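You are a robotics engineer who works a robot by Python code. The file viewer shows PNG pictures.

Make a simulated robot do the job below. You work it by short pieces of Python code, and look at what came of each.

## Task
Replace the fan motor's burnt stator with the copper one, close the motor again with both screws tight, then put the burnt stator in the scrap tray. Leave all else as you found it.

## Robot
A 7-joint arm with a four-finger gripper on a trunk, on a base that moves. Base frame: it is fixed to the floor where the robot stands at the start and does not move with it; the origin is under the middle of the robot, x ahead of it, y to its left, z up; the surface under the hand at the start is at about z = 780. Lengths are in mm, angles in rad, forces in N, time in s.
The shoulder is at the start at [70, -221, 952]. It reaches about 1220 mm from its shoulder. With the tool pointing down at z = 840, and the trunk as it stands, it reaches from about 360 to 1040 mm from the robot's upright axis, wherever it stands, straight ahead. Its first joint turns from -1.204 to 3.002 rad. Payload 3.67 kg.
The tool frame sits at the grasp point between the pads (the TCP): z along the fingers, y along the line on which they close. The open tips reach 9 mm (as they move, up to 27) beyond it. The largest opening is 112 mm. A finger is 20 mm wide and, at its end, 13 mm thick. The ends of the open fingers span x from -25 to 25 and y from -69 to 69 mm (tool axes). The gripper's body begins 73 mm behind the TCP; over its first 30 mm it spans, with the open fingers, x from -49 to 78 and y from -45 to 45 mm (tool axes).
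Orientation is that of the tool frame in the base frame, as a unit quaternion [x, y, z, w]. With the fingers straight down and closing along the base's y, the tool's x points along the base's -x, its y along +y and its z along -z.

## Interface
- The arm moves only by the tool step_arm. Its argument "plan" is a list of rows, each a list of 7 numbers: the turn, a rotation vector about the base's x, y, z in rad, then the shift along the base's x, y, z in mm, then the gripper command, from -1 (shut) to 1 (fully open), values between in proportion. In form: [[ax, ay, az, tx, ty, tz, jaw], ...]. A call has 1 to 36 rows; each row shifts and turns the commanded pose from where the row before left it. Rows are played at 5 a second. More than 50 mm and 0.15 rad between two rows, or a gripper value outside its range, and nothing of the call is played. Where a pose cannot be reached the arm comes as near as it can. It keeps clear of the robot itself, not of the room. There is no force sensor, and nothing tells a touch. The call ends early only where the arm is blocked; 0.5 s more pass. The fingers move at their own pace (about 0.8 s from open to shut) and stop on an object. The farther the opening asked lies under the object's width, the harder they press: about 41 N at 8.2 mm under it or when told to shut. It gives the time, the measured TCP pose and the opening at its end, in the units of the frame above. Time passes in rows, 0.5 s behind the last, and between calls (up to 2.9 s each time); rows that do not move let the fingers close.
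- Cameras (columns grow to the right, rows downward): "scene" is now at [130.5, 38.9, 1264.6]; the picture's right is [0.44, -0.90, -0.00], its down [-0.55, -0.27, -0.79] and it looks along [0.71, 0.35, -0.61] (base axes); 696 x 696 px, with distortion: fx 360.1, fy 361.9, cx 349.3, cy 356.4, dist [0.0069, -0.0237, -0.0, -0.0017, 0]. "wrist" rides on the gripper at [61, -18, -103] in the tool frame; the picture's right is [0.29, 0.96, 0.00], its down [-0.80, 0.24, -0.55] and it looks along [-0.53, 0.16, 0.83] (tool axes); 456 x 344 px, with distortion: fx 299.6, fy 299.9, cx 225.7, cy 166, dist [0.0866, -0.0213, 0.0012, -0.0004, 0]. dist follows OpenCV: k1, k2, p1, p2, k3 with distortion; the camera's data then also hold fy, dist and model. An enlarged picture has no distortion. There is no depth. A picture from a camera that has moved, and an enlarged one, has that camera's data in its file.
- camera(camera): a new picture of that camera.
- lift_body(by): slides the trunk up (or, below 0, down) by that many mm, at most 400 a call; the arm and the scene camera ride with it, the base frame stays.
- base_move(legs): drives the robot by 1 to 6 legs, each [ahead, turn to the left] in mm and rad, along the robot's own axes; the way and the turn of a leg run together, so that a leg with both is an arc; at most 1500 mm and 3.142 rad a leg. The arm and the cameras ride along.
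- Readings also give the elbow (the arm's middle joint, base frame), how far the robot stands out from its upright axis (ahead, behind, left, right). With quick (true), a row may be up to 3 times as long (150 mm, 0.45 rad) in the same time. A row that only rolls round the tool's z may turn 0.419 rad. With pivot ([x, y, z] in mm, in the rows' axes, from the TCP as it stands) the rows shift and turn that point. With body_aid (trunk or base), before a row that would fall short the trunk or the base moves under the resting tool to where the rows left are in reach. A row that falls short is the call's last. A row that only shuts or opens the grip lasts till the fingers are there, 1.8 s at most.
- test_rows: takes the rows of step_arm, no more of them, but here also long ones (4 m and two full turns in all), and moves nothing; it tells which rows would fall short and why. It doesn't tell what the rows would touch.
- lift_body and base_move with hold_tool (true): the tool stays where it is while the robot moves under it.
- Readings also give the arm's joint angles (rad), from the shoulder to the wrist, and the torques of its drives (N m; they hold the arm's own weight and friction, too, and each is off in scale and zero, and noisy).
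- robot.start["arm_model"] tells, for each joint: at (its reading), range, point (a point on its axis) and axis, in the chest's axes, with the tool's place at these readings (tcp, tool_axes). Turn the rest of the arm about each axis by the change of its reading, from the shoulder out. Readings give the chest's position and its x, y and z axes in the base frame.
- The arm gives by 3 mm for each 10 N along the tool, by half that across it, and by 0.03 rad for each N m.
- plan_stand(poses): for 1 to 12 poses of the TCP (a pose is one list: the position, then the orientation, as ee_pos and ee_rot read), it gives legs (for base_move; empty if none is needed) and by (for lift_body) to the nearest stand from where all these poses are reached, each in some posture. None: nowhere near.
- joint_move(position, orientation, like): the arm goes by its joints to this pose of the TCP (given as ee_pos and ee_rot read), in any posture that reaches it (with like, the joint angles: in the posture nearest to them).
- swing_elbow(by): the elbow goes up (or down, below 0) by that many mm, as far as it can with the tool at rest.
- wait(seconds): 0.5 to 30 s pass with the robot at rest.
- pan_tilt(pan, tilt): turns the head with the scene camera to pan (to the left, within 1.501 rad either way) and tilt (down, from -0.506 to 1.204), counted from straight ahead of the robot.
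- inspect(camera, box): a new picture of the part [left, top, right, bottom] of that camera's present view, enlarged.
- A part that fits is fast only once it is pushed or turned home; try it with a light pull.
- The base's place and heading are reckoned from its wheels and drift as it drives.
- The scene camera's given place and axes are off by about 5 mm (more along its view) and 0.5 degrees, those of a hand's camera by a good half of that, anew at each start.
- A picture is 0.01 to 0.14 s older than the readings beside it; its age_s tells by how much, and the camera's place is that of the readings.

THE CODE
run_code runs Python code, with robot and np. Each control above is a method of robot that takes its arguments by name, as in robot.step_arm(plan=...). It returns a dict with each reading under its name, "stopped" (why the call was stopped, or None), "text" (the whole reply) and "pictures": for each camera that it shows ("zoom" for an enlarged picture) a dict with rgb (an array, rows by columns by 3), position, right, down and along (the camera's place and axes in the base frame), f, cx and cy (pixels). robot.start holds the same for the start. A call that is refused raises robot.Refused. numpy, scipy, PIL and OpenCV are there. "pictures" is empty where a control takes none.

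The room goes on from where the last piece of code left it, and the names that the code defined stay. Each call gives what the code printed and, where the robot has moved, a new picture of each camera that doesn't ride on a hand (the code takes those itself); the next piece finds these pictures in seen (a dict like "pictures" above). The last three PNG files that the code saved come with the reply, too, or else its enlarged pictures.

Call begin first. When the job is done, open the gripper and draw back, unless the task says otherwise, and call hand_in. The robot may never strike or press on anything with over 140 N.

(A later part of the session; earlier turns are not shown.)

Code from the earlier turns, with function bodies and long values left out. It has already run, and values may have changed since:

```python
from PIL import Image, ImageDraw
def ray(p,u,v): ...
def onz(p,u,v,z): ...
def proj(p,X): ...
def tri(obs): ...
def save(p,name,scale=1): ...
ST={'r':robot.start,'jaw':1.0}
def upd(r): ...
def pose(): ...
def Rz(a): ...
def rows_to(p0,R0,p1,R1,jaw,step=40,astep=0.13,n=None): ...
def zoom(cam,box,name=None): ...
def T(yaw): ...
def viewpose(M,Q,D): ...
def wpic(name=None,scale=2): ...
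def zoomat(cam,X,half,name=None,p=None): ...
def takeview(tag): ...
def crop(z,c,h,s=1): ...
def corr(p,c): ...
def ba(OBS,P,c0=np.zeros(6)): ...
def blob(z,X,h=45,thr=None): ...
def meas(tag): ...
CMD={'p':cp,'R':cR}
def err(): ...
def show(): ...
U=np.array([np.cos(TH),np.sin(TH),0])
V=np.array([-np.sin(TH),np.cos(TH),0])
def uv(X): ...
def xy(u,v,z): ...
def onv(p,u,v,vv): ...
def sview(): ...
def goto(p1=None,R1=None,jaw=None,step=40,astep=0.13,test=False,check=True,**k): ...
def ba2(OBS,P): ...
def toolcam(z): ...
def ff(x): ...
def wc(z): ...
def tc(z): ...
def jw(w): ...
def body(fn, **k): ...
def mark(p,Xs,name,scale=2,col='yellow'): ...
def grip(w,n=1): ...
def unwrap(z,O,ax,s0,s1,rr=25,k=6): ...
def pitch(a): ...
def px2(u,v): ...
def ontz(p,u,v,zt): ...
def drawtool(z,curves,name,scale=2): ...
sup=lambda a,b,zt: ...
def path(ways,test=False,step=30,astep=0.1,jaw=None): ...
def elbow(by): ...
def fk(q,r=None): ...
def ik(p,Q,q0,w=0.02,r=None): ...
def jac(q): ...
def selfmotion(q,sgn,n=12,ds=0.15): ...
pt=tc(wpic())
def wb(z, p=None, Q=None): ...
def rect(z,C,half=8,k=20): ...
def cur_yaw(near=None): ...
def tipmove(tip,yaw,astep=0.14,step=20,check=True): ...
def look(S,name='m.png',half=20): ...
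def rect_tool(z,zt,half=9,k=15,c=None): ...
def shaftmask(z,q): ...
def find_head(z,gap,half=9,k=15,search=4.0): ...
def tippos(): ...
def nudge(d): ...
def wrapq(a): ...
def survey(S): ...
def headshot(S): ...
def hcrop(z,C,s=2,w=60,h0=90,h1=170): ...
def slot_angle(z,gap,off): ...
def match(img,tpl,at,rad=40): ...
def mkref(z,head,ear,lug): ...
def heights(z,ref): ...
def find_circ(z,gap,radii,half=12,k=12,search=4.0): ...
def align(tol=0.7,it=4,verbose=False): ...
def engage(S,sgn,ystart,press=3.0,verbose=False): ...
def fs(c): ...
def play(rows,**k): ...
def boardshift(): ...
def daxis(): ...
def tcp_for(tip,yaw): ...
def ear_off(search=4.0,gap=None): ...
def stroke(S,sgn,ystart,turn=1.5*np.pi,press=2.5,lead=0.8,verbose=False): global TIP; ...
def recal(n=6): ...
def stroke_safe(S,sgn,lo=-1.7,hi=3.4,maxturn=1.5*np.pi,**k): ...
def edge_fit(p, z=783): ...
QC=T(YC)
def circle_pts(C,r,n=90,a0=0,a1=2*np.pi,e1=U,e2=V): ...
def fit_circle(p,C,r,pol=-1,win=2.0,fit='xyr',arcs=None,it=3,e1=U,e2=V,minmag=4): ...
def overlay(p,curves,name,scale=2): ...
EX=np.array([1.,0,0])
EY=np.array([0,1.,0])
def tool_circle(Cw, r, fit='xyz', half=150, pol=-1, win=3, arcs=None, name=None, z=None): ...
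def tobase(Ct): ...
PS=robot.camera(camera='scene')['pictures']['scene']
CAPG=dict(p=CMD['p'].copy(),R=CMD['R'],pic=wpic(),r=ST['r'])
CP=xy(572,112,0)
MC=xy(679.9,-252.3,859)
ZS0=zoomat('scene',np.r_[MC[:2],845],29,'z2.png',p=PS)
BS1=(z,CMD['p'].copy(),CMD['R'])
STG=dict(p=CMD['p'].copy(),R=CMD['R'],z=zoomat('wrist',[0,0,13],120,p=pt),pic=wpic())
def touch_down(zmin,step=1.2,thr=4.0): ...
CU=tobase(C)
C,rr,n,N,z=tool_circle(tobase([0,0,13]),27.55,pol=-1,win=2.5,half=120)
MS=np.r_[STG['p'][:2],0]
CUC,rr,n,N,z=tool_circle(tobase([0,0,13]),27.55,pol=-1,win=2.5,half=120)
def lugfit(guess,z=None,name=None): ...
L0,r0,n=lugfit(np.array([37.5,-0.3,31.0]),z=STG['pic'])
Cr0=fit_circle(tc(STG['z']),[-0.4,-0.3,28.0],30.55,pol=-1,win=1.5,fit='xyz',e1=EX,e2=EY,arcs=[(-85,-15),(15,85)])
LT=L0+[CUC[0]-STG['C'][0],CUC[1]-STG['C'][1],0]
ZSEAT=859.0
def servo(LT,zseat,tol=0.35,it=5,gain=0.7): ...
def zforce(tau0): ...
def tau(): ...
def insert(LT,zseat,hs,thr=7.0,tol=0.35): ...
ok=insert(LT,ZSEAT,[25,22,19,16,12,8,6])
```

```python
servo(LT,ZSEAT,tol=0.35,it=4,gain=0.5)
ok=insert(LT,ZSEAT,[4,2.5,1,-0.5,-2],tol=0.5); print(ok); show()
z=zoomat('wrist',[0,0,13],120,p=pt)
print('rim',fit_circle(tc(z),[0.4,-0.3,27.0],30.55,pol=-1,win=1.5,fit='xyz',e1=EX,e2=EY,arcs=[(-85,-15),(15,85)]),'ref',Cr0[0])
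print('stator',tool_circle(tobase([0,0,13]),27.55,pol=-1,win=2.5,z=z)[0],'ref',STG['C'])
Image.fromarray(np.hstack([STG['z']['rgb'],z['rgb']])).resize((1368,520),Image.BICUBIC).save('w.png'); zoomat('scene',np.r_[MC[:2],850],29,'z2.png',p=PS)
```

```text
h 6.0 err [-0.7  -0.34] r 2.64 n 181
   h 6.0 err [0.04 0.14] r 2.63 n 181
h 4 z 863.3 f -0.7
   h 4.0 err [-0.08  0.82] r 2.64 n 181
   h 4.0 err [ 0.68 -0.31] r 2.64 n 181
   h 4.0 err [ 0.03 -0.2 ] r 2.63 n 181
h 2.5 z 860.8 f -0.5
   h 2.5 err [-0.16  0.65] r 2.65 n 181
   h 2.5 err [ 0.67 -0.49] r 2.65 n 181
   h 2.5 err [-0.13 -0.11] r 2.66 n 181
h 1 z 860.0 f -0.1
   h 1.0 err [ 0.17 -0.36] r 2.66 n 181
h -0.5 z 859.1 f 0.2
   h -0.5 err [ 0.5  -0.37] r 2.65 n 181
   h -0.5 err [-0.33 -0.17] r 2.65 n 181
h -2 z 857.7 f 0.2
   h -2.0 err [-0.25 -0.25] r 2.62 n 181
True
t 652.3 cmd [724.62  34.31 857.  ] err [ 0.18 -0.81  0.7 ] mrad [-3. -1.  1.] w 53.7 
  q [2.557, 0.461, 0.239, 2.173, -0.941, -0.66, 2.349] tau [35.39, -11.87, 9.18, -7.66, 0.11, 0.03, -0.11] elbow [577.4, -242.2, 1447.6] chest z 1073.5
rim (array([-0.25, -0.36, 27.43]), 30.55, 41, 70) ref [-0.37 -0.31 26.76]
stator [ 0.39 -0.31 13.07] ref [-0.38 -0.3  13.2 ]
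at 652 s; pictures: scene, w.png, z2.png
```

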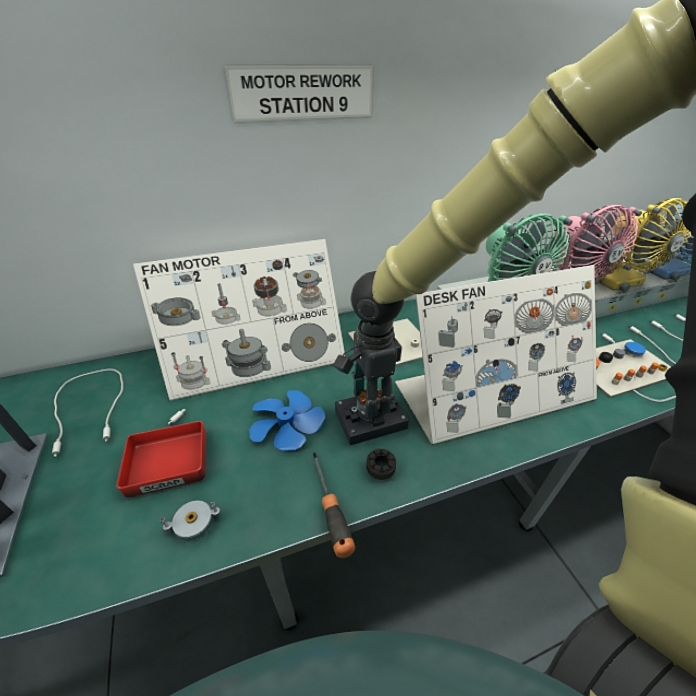

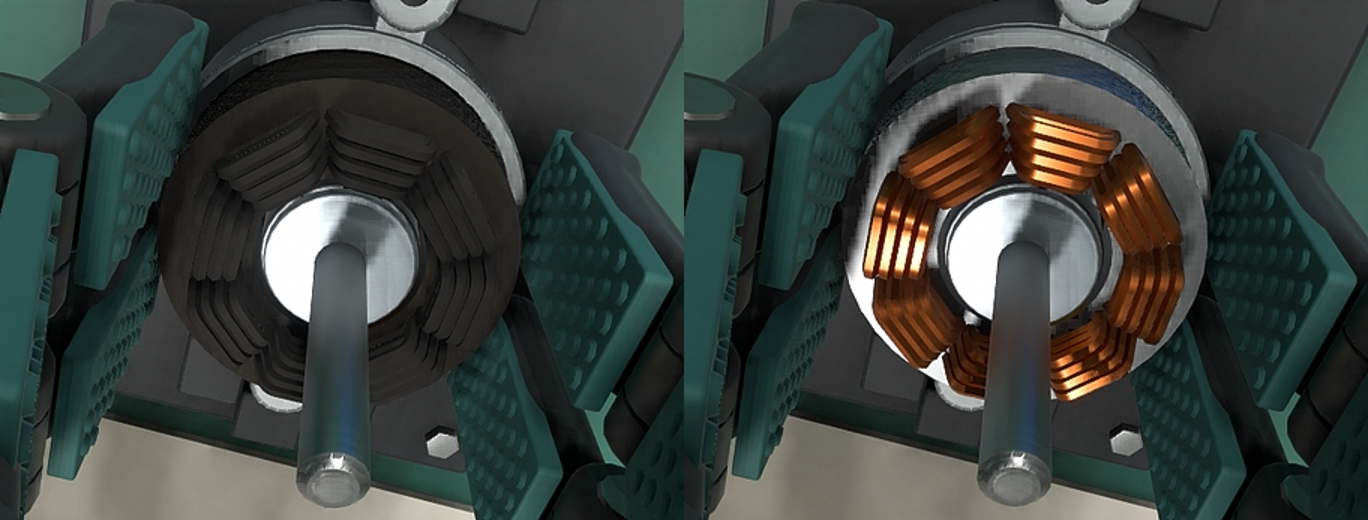

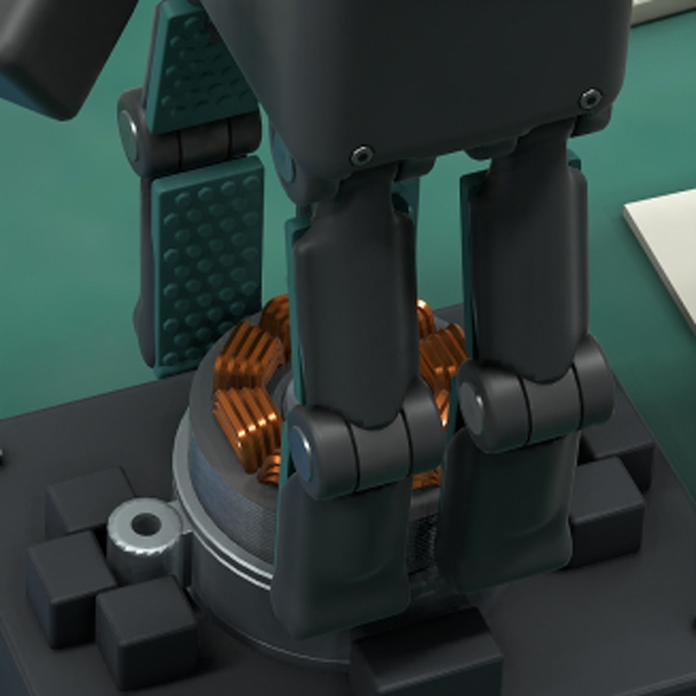

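```python
print(touch_down(852.5,step=1.0,thr=7))
z=zoomat('wrist',[0,0,13],120,p=pt)
print('rim',fit_circle(tc(z),[0.4,-0.3,27.0],30.55,pol=-1,win=1.5,fit='xyz',e1=EX,e2=EY,arcs=[(-85,-15),(15,85)]),'ref',Cr0[0])
print('stator',tool_circle(tobase([0,0,13]),27.55,pol=-1,win=2.5,z=z)[0],'ref',STG['C'])
nudge([0,0,1.0]); print(grip(58),grip(76))
goto(CMD['p']+[0,0,20],step=5); goto(np.r_[MC[:2],930],step=15); show()
ZS2=zoomat('scene',np.r_[MC[:2],845],29,p=PS); Image.fromarray(np.hstack([ZS0['rgb'],ZS2['rgb']])).save('m.png')
z=zoomat('wrist',CMD['R'].inv().apply(np.r_[MC[:2],850]-CMD['p']),100,p=pt); BS2=(z,CMD['p'].copy(),CMD['R']); a=wb(*BS2)
Cr,rr,n,N=fit_circle(a,np.r_[MC[:2],831],30.55,pol=-1,win=3,fit='xyr',arcs=[(5,75),(105,175)]); print('rim outer',uv(Cr),rr,n,N)
Cs,rs,n,N=fit_circle(a,np.r_[Cr[:2],846],27.5,pol=-1,win=1.5,fit='xyr'); print('stator top',uv(Cs),rs,n,N)
Co,ro,n,N=fit_circle(a,np.r_[Cr[:2],846],11.4,pol=-1,win=1.2,fit='xyr'); print('rotor',uv(Co),ro,n,N)
Ct,rt,n,N=fit_circle(a,np.r_[Cr[:2],894],2.3,pol=-1,win=1.2,fit='xyr'); print('shaft top',uv(Ct),rt,n,N)
overlay(a,[circle_pts(Cr,rr)[0],circle_pts(Cs,rs)[0],circle_pts(Co,ro)[0],circle_pts(Ct,rt)[0]],'z1.png')
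```

```text
856.0 857.5 5.8
855.0 857.4 10.6
True
rim (array([-0.07, -0.37, 27.7 ]), 30.55, 39, 70) ref [-0.37 -0.31 26.76]
stator [ 0.38 -0.3  13.11] ref [-0.38 -0.3  13.2 ]
57.5 75.7
t 657.3 cmd [724.48  32.38 930.  ] err [-3.28 -2.38  0.1 ] mrad [ 2. -1. -1.] w 75.7 
  q [2.681, 0.506, 0.269, 2.168, -0.85, -0.794, 2.281] tau [30.93, -13.08, 9.15, -8.77, 0.14, 0.03, -0.05] elbow [537.2, -279.4, 1472.2] chest z 1073.0
rim outer [ 680.82 -250.39  831.  ] 28.29117622210675 36 70
stator top [ 682.57 -250.78  846.  ] 27.463322123511396 166 180
rotor [ 682.03 -250.86  846.  ] 11.514391722011464 72 180
shaft top [ 682.69 -251.69  894.  ] 2.28305665301775 138 180
at 657 s; pictures: scene, m.png, z1.png
```

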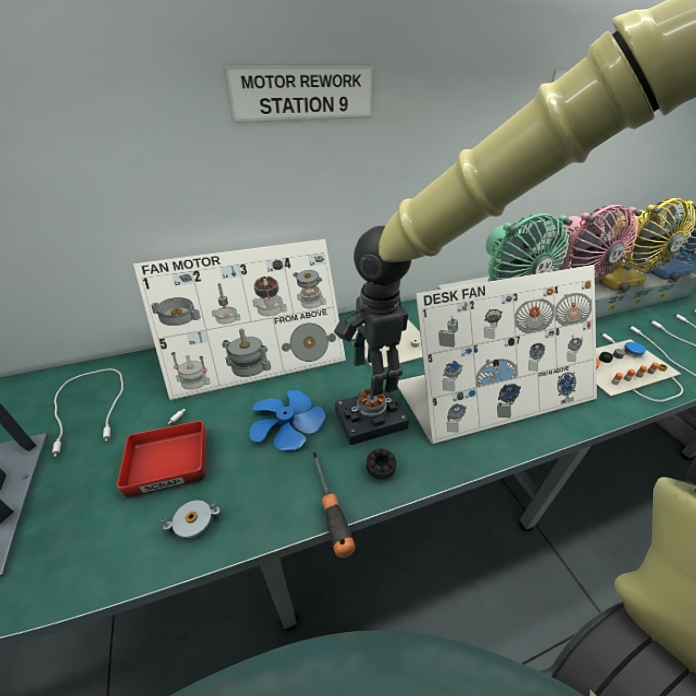

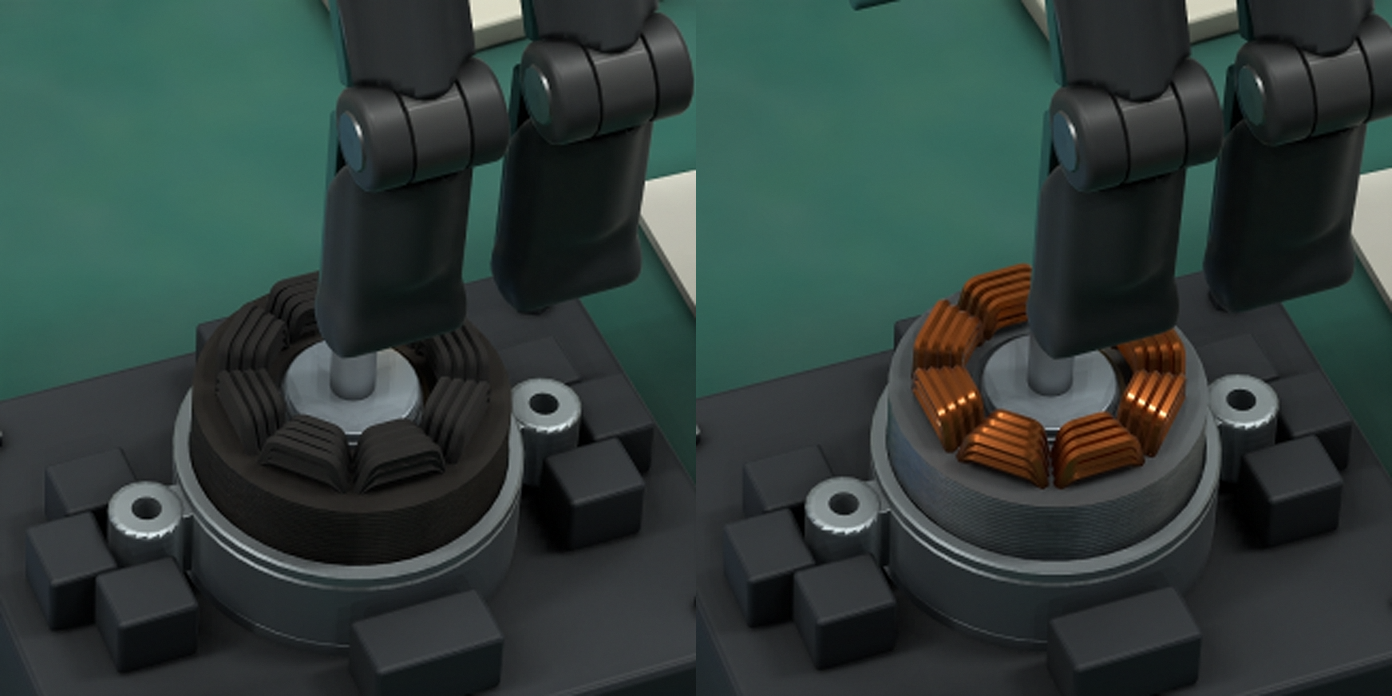

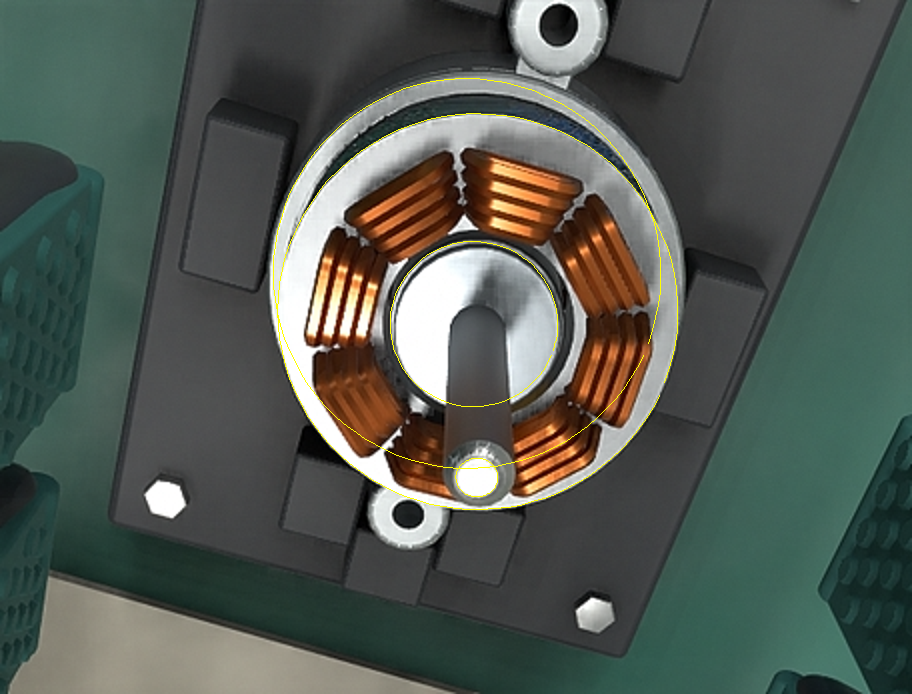

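```python
for nm,BS,l1,l2,st in [('now',BS2,(558,25),(408,514),(476,478)),('before',BS1,(523,27),(378,517),(435,484))]:
    a=wb(*BS); La=fit_circle(a,onz(a,*px2(*l1),828),2.62,pol=1,win=1,fit='xyr')[0]; Lb=fit_circle(a,onz(a,*px2(*l2),828),2.62,pol=1,win=1,fit='xyr',arcs=[(150,390)])[0]
    Ct=fit_circle(a,onz(a,*px2(*st),894),2.3,pol=-1,win=1.0,fit='xyr')[0]
    print(nm,uv(La),uv(Lb),'len',np.linalg.norm(La-Lb),'ang',np.arctan2(-(La-Lb)@U,(La-Lb)@V),'shaft-mid',uv(Ct-(La+Lb)/2))
print('stator-mid',uv(Cs))
goto(np.r_[MC[:2],975],jaw=jw(80)); goto(np.r_[CP[:2],975],step=30); goto(np.r_[CP[:2],860],step=20); show()
C,rr,n,N,z=tool_circle(np.r_[CP[:2],799],30.1,win=5,name='z1.png'); print(C,n,uv(tobase(C)))
```

```text
now [ 682.72 -213.84  828.  ] [ 682.25 -289.32  828.  ] len 75.48246129500909 ang -0.006205677109172865 shaft-mid [ 0.2  -0.11 66.  ]
before [ 678.31 -215.4   828.  ] [ 677.72 -291.33  828.  ] len 75.93244058173995 ang -0.007769582585712638 shaft-mid [ 0.11 -0.44 66.  ]
stator-mid [ 682.57 -250.78  846.  ]
t 662.8 cmd [483.23 325.91 860.  ] err [-0.03 -1.91 -0.2 ] mrad [-0.  0. -1.] w 79.6 
  q [2.555, -0.147, 0.702, 2.157, -0.574, -0.508, 2.758] tau [30.54, 12.53, 4.18, -7.91, -0.02, 0.14, -0.04] elbow [468.3, 62.7, 1485.2] chest z 1073.1
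[ 1.24 -0.39 60.5 ] 170 [571.61 113.24 799.5 ]
at 663 s; pictures: scene, z1.png
```

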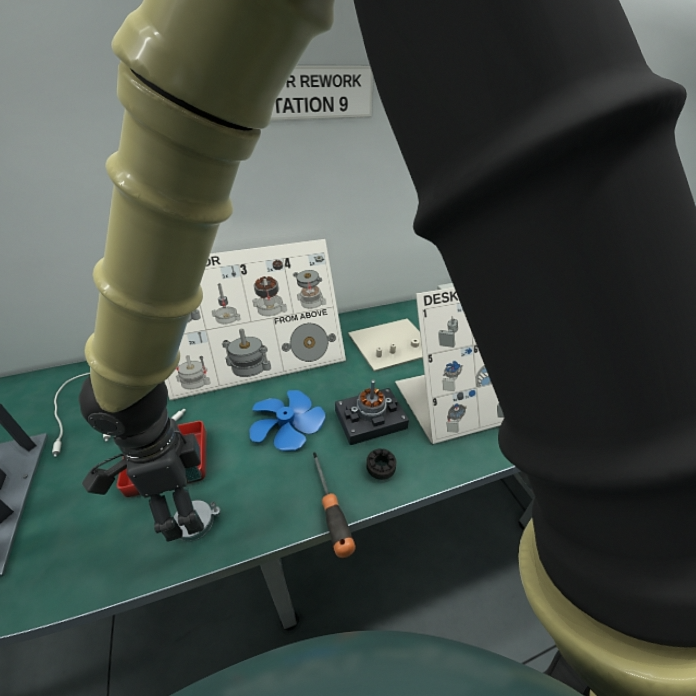

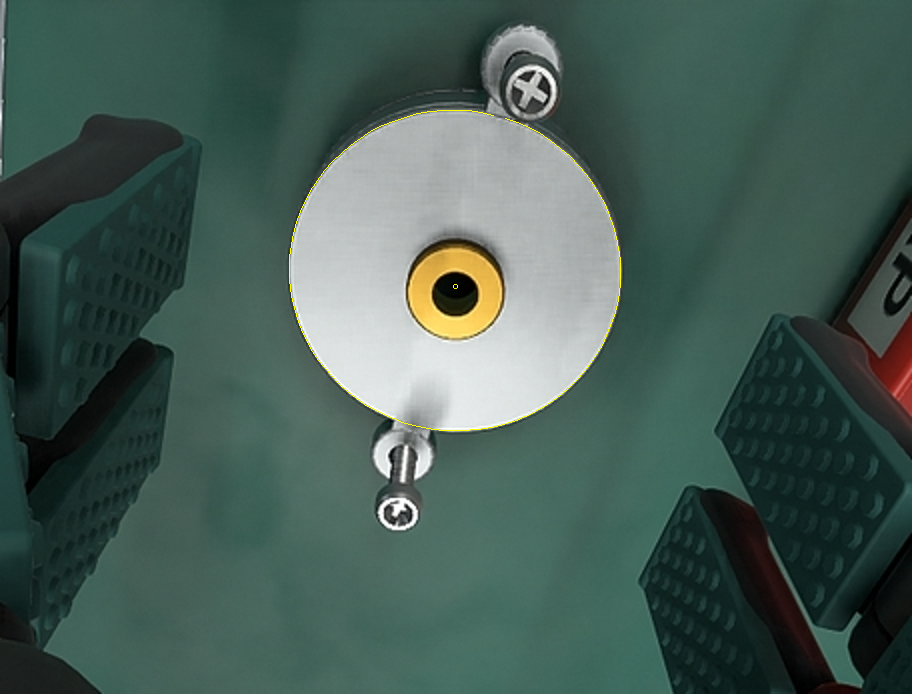

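```python
CPc=tobase(C)
goto(np.r_[CP[:2],830],step=10); goto(np.r_[CP[:2],808.8],step=4)
for i in range(4):
    C,rr,n,N,z=tool_circle(CPc,30.1,win=3); print(C,n)
    e=C-[-0.4,-0.3,9.3]
    if np.hypot(e[0],e[1])<0.6 and abs(e[2])<0.8: break
    nudge(CMD['R'].apply(e*0.6))
print(grip(66),grip(58),grip(50)); show()
ims=[]
for dz in (0,8,12,30):
    if dz: goto(CMD['p']+[0,0,dz],step=2 if dz<20 else 6,check=False)
    ims.append(wpic()['rgb'][:260,100:360])
Image.fromarray(np.hstack(ims)).save('m.png')
CAPC,rr,n,N,z=tool_circle(tobase([0,0,9.3]),30.1,win=2,name='z1.png'); print(CAPC,n,'was',CAPG['C'])
zoomat('scene',np.r_[CP[:2],840],45,'z2.png',p=PS)
```

```text
[-0.51  0.56 10.08] 160
[-0.12 -0.68  9.82] 162
65.4 59.9 59.9
t 668.5 cmd [483.73 326.05 808.33] err [-0.13 -1.05  1.07] mrad [ 1.  2. -1.] w 59.9 
  q [2.494, -0.225, 0.649, 2.15, -0.59, -0.408, 2.773] tau [31.62, 13.43, 3.11, -6.08, 0.01, -0.01, -0.02] elbow [470.4, 108.1, 1457.8] chest z 1073.7
[-0.05 -0.18 10.09] 160 was [-0.65 -0.18  9.36]
at 673 s; pictures: scene, m.png, z1.png, z2.png
```

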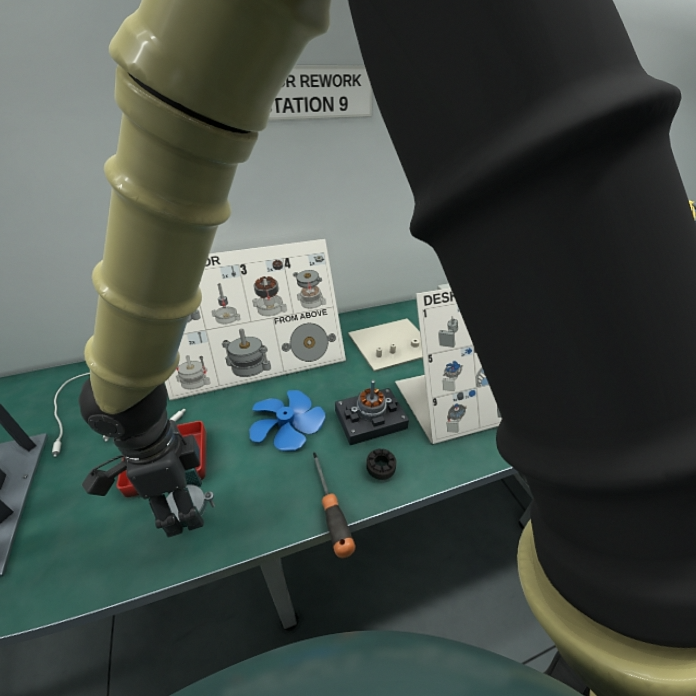

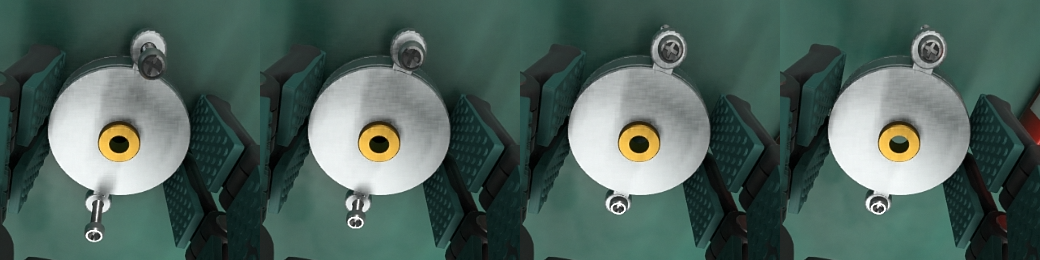

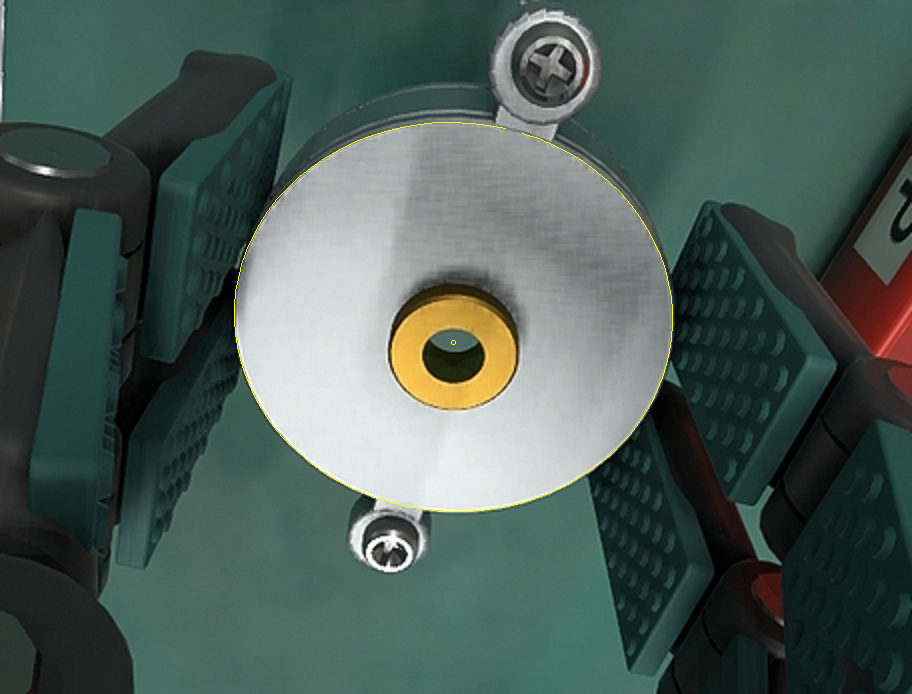

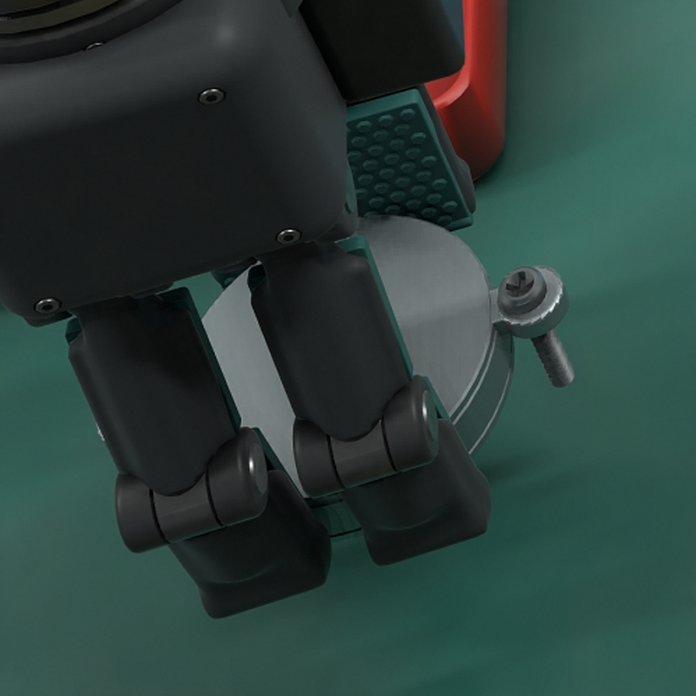

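```python
def ears(C,name=None):
    out=[]; ims=[]
    for sg in (1,-1):
        g=C+[sg*37.85,0,0.0]; z=zoomat('wrist',g,38,p=pt); p=tc(z)
        E,re,n,N=fit_circle(p,g,6.3,pol=-1,win=1.5,fit='xyr',e1=EX,e2=EY,arcs=[(-130,130)] if sg>0 else [(60,125),(235,300)])
        H,rh,nh,Nh=fit_circle(p,g+[0,0,-4.2],2.95,pol=1,win=1.2,fit='xyr',e1=EX,e2=EY)
        print('ear',E,round(re,2),n,N,'head',H,round(rh,2),nh); out.append((E,H))
        overlay(p,[circle_pts(E,re,e1=EX,e2=EY)[0],circle_pts(H,rh,e1=EX,e2=EY)[0]],'tmp.png',1.5); ims.append(np.array(Image.open('tmp.png')))
    import os; os.remove('tmp.png')
    if name: Image.fromarray(np.hstack(ims)).save(name)
    return out
goto(np.r_[CP[:2],975],step=20); goto(np.r_[MC[:2],975],step=25); goto(np.r_[MC[:2],950],step=8); show()
CAPC,rr,n,N,z=tool_circle(tobase([0,0,10]),30.1,win=2); print(CAPC,n)
Bh,rb,n,N=fit_circle(tc(zoomat('wrist',CAPC,45,p=pt)),CAPC+[0,0,-3.5],4.2,pol=1,win=1.5,fit='xyr',e1=EX,e2=EY); print('bush hole',Bh,rb,n)
ee=ears(CAPC,'m.png'); d=ee[0][0]-ee[1][0]; print('ear angle',np.arctan2(d[1],d[0]),'left only',np.arctan2((ee[0][0]-CAPC)[1],37.85))
save(wpic(),'w.png',2)
```

```text
t 679.6 cmd [724.48  32.38 950.  ] err [-0.08 -0.28 -1.1 ] mrad [ 1.  2. -1.] w 59.9 
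  q [2.698, 0.518, 0.288, 2.154, -0.833, -0.838, 2.271] tau [31.72, -12.63, 9.71, -9.7, -0.03, 0.15, -0.02] elbow [532.9, -285.5, 1472.8] chest z 1075.3
[-0.03 -0.21 10.14] 140
bush hole [-0.33 -0.07  6.64] 4.270680154616864 181
ear [37.9   0.27 10.14] 6.36 81 131 head [38.06  0.04  5.94] 3.53 105
ear [-37.34  -0.48  10.14] 5.99 47 65 head [-36.74   0.01   5.94] 2.86 169
ear angle 0.010025396853833628 left only 0.012695758544408029
at 680 s; pictures: scene, m.png, w.png
```

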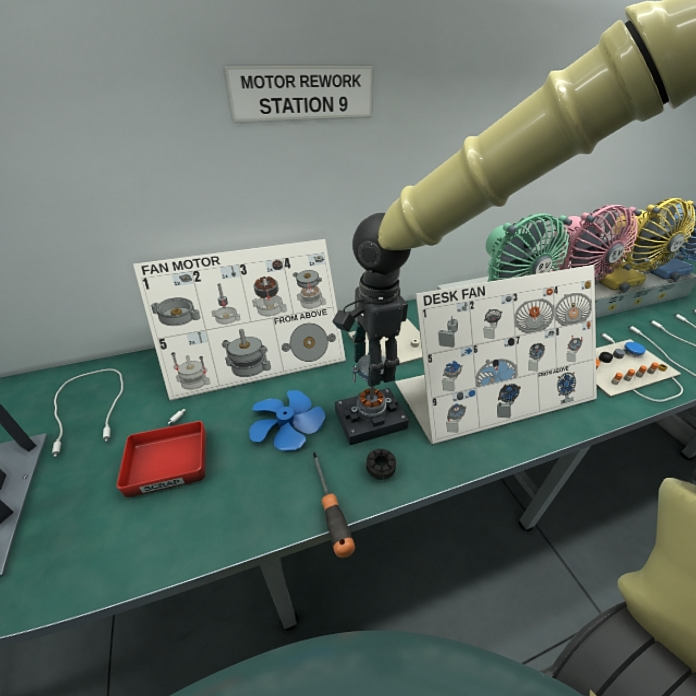

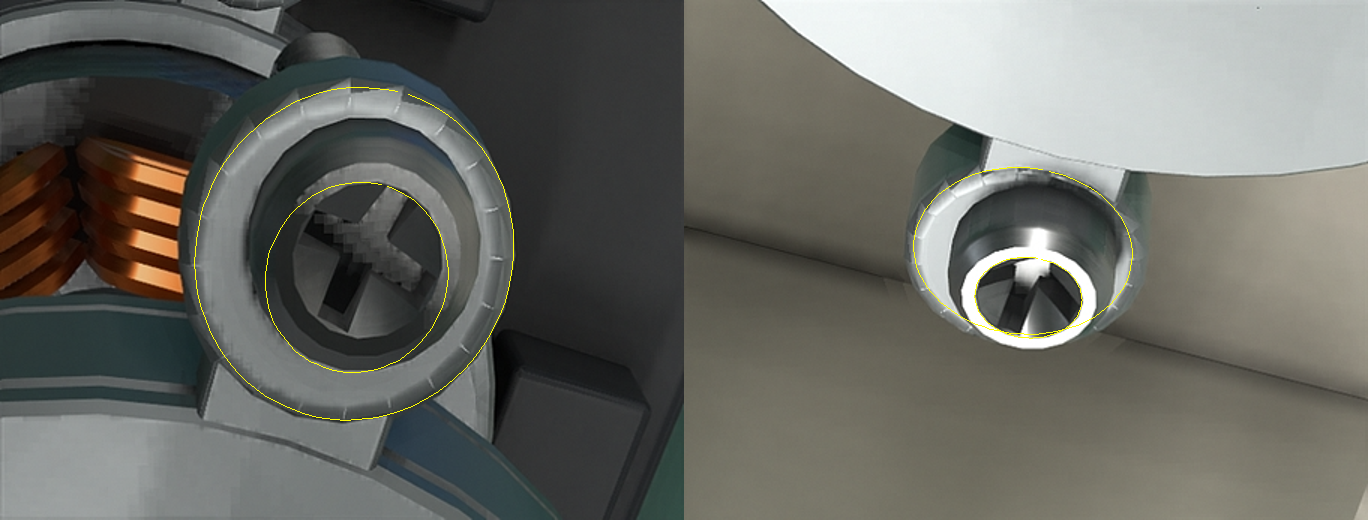

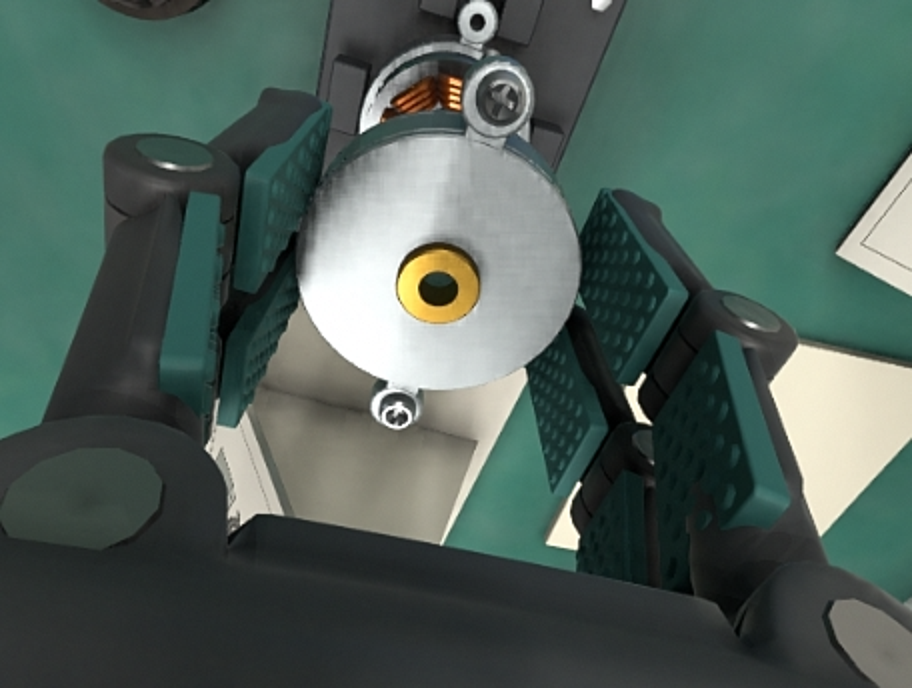

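```python
LTC=np.array([CAPC[0]+37.85,CAPC[1]+0.36,41.1]); ZC_=868.0
servo(LTC,ZC_,tol=0.7)
goto(CMD['p']*[1,1,0]+[0,0,ZC_+56],step=5); servo(LTC,ZC_,tol=0.5)
ok=insert(LTC,ZC_,[48,45,42,39,36,32,27],tol=0.45); print(ok); show()
save(wpic(),'w.png',2); zoomat('scene',np.r_[MC[:2],860],35,'z2.png',p=PS)
```

```text
h 82.0 err [-0.92  0.41] r 2.67 n 181
   h 82.0 err [-0.73  0.17] r 2.68 n 181
   h 82.0 err [ 0.05 -1.03] r 2.67 n 181
   h 82.0 err [ 0.02 -0.9 ] r 2.67 n 181
   h 82.0 err [0.07 0.88] r 2.67 n 181
   h 56.0 err [-0.14  1.04] r 2.67 n 181
   h 56.0 err [0.21 0.92] r 2.68 n 181
   h 56.0 err [ 0.07 -0.64] r 2.67 n 181
   h 56.0 err [ 0.07 -0.67] r 2.67 n 181
   h 56.0 err [-0.67  0.4 ] r 2.67 n 181
h 48 z 915.8 f -0.6
   h 48.0 err [1.1  0.14] r 2.67 n 181
   h 48.0 err [ 0.06 -0.67] r 2.67 n 181
   h 48.0 err [ 0.05 -0.11] r 2.66 n 181
h 45 z 912.6 f -1.5
   h 45.0 err [ 0.26 -0.25] r 2.67 n 181
h 42 z 908.9 f 0.3
   h 42.0 err [ 0.07 -0.1 ] r 2.68 n 181
h 39 z 905.5 f 0.3
   h 39.0 err [0.5  0.29] r 2.68 n 181
   h 39.0 err [0.52 0.37] r 2.68 n 181
   h 39.0 err [ 0.06 -0.13] r 2.68 n 181
h 36 z 903.2 f -0.3
   h 36.0 err [-0.9   0.11] r 2.69 n 148
   h 36.0 err [-0.02 -0.05] r 2.66 n 170
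h 32 z 899.4 f -0.9
   h 32.0 err [ 0.04 -0.02] r 2.67 n 148
h 27 z 893.4 f 0.1
   h 27.0 err [-0.08 -0.89] r 2.69 n 163
   h 27.0 err [-0.26 -0.14] r 2.67 n 134
True
t 694.9 cmd [724.65  31.87 895.  ] err [-0.85  0.73 -0.6 ] mrad [ 3.  1. -1.] w 59.9 
  q [2.616, 0.485, 0.253, 2.169, -0.89, -0.724, 2.309] tau [33.29, -12.67, 8.89, -8.0, 0.03, 0.12, -0.06] elbow [556.1, -261.0, 1458.4] chest z 1075.0
at 695 s; pictures: scene, w.png, z2.png
```

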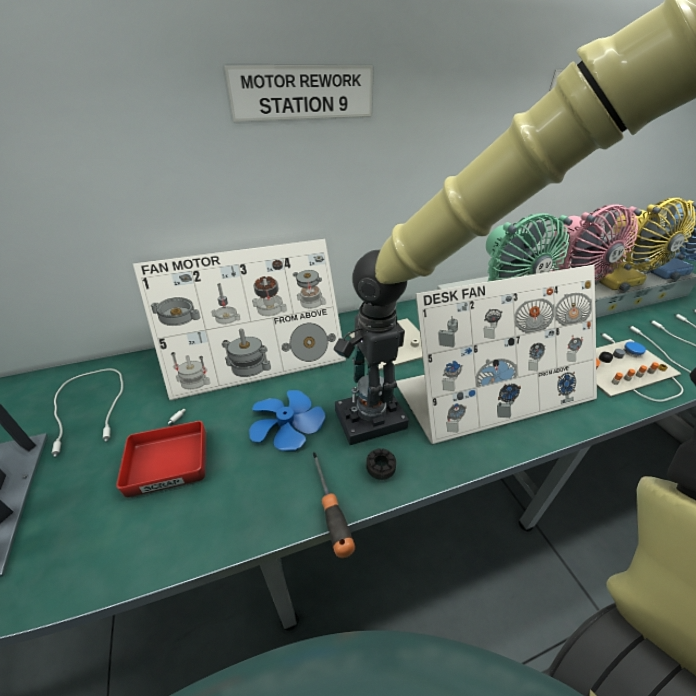

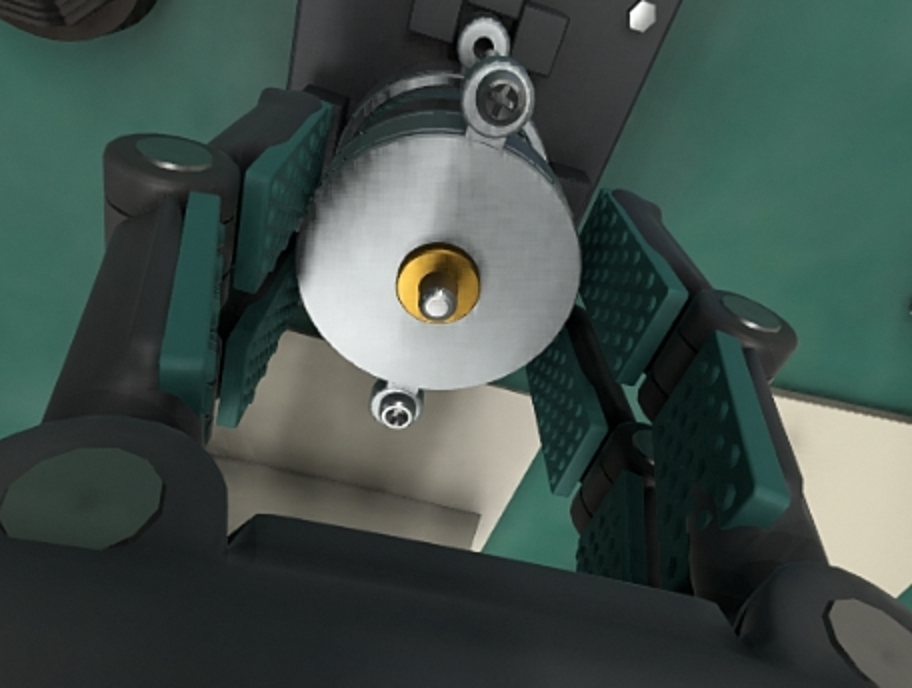

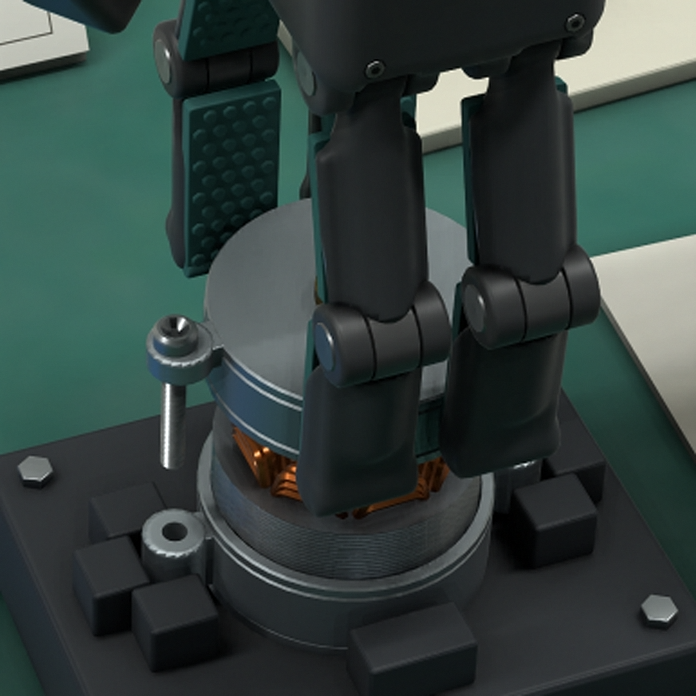

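```python
lug_hole=lugfit
g=LTC+[0,0,27]; z=zoomat('wrist',g,45,p=pt); Ch=lug_hole(g,z=z)[0]
Co,ro,n,N=fit_circle(tc(z),Ch,6.4,pol=-1,win=1.0,fit='xyr',e1=EX,e2=EY,arcs=[(-105,105)]); print(Ch,Co,ro,n,N); OO=Ch-Co; RO=ro
def lugfit(guess,z=None,name=None):
    if z is None: z=zoomat('wrist',guess,45,p=pt)
    C,r,n,N=fit_circle(tc(z),guess-OO,RO,pol=-1,win=1.6,fit='xy',e1=EX,e2=EY,it=4,arcs=[(-95,95)])
    if name: overlay(tc(z),[circle_pts(C,r,e1=EX,e2=EY)[0]],name)
    return C+OO,r,int(n*240/N)
ok=insert(LTC,ZC_,[21,15,11,8],tol=0.45); print(ok); show()
lugfit(LTC+[0,0,8],name='z1.png'); zoomat('scene',np.r_[MC[:2],850],29,'z2.png',p=PS)
```

```text
[37.57  0.01 68.1 ] [37.66  0.23 68.1 ] 6.592575753820632 72 105
h 21 z 887.9 f 0.1
   h 21.0 err [-0.04  0.08] r 6.59 n 181
h 15 z 882.5 f -0.6
   h 15.0 err [-0.19  0.17] r 6.59 n 166
h 11 z 877.6 f -0.3
   h 11.0 err [ 0.78 -0.25] r 6.59 n 181
   h 11.0 err [-0.5   0.35] r 6.59 n 176
   h 11.0 err [-0.24  0.3 ] r 6.59 n 169
h 8 z 875.0 f -0.1
   h 8.0 err [0.2  0.37] r 6.59 n 169
True
t 700.0 cmd [724.63  32.07 876.  ] err [-1.13 -0.47 -1.  ] mrad [ 3.  1. -1.] w 59.9 
  q [2.588, 0.473, 0.243, 2.173, -0.911, -0.688, 2.323] tau [33.92, -12.3, 8.77, -7.39, 0.04, 0.03, -0.05] elbow [567.9, -249.6, 1453.5] chest z 1075.0
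at 700 s; pictures: scene, z1.png, z2.png
```

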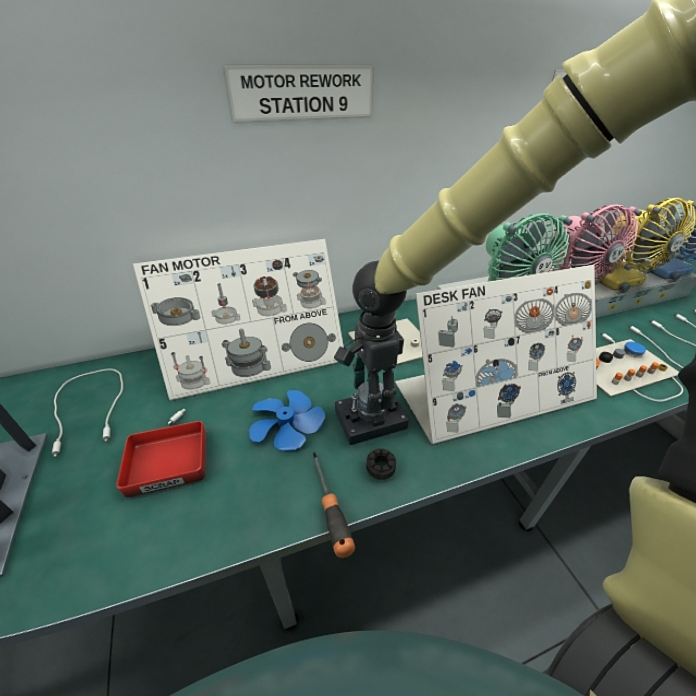

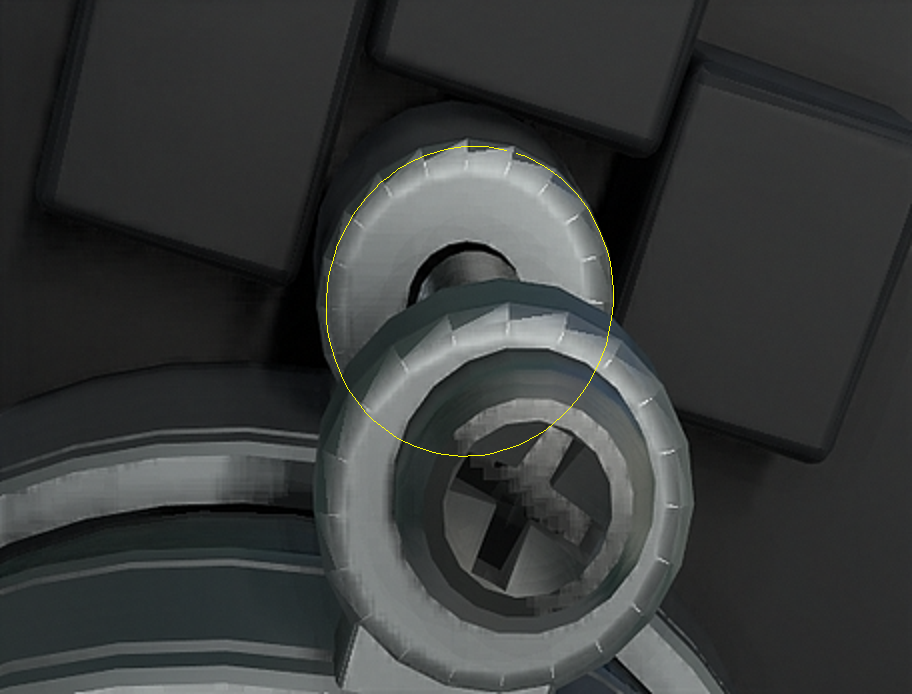

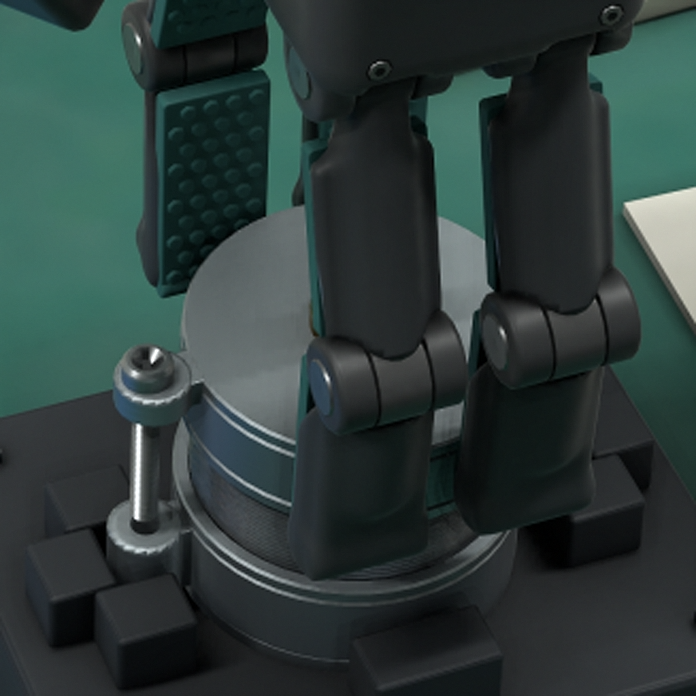

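```python
ok=insert(LTC,ZC_,[6,4,2.5,1],tol=0.55); print(ok)
if ok: print(touch_down(ZC_-4,step=1.0,thr=7))
show()
g=LTC+[0,0,0]; print(lugfit(g)); 
ears(CAPC,'m.png'); zoomat('scene',np.r_[MC[:2],850],29,'z2.png',p=PS)
Image.fromarray(np.hstack([CAPG['pic']['rgb'],wpic()['rgb']])).resize((1368,516),Image.BICUBIC).save('w.png')
```

```text
h 6 z 873.0 f -0.6
   h 6.0 err [0.42 0.14] r 6.59 n 166
h 4 z 871.6 f 1.2
   h 4.0 err [-0.29 -0.52] r 6.59 n 171
   h 4.0 err [-0.03  0.24] r 6.59 n 166
h 2.5 z 870.5 f 0.8
   h 2.5 err [-0.07  0.63] r 6.59 n 169
   h 2.5 err [0.27 0.24] r 6.59 n 174
h 1 z 869.9 f 1.2
   h 1.0 err [0.33 0.06] r 6.59 n 166
True
868.0 869.8 2.5
867.0 869.8 5.7
866.0 869.8 8.2
True
t 704.3 cmd [724.81  31.87 866.  ] err [ 0.09 -0.17  3.8 ] mrad [ 1.  2. -1.] w 59.9 
  q [2.574, 0.471, 0.241, 2.171, -0.92, -0.679, 2.33] tau [29.2, -10.94, 4.94, -5.4, -0.34, -0.32, -0.15] elbow [569.9, -249.5, 1450.6] chest z 1075.5
(array([37.66,  0.54, 41.1 ]), np.float64(6.592575753820632), 169)
ear [38.03  0.29 10.14] 6.28 84 131 head [37.43 -1.1   5.94] 3.52 71
ear [-36.83  -0.27  10.14] 6.09 42 65 head [-37.48   0.22   5.94] 2.81 72
at 704 s; pictures: scene, m.png, z2.png, w.png
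```

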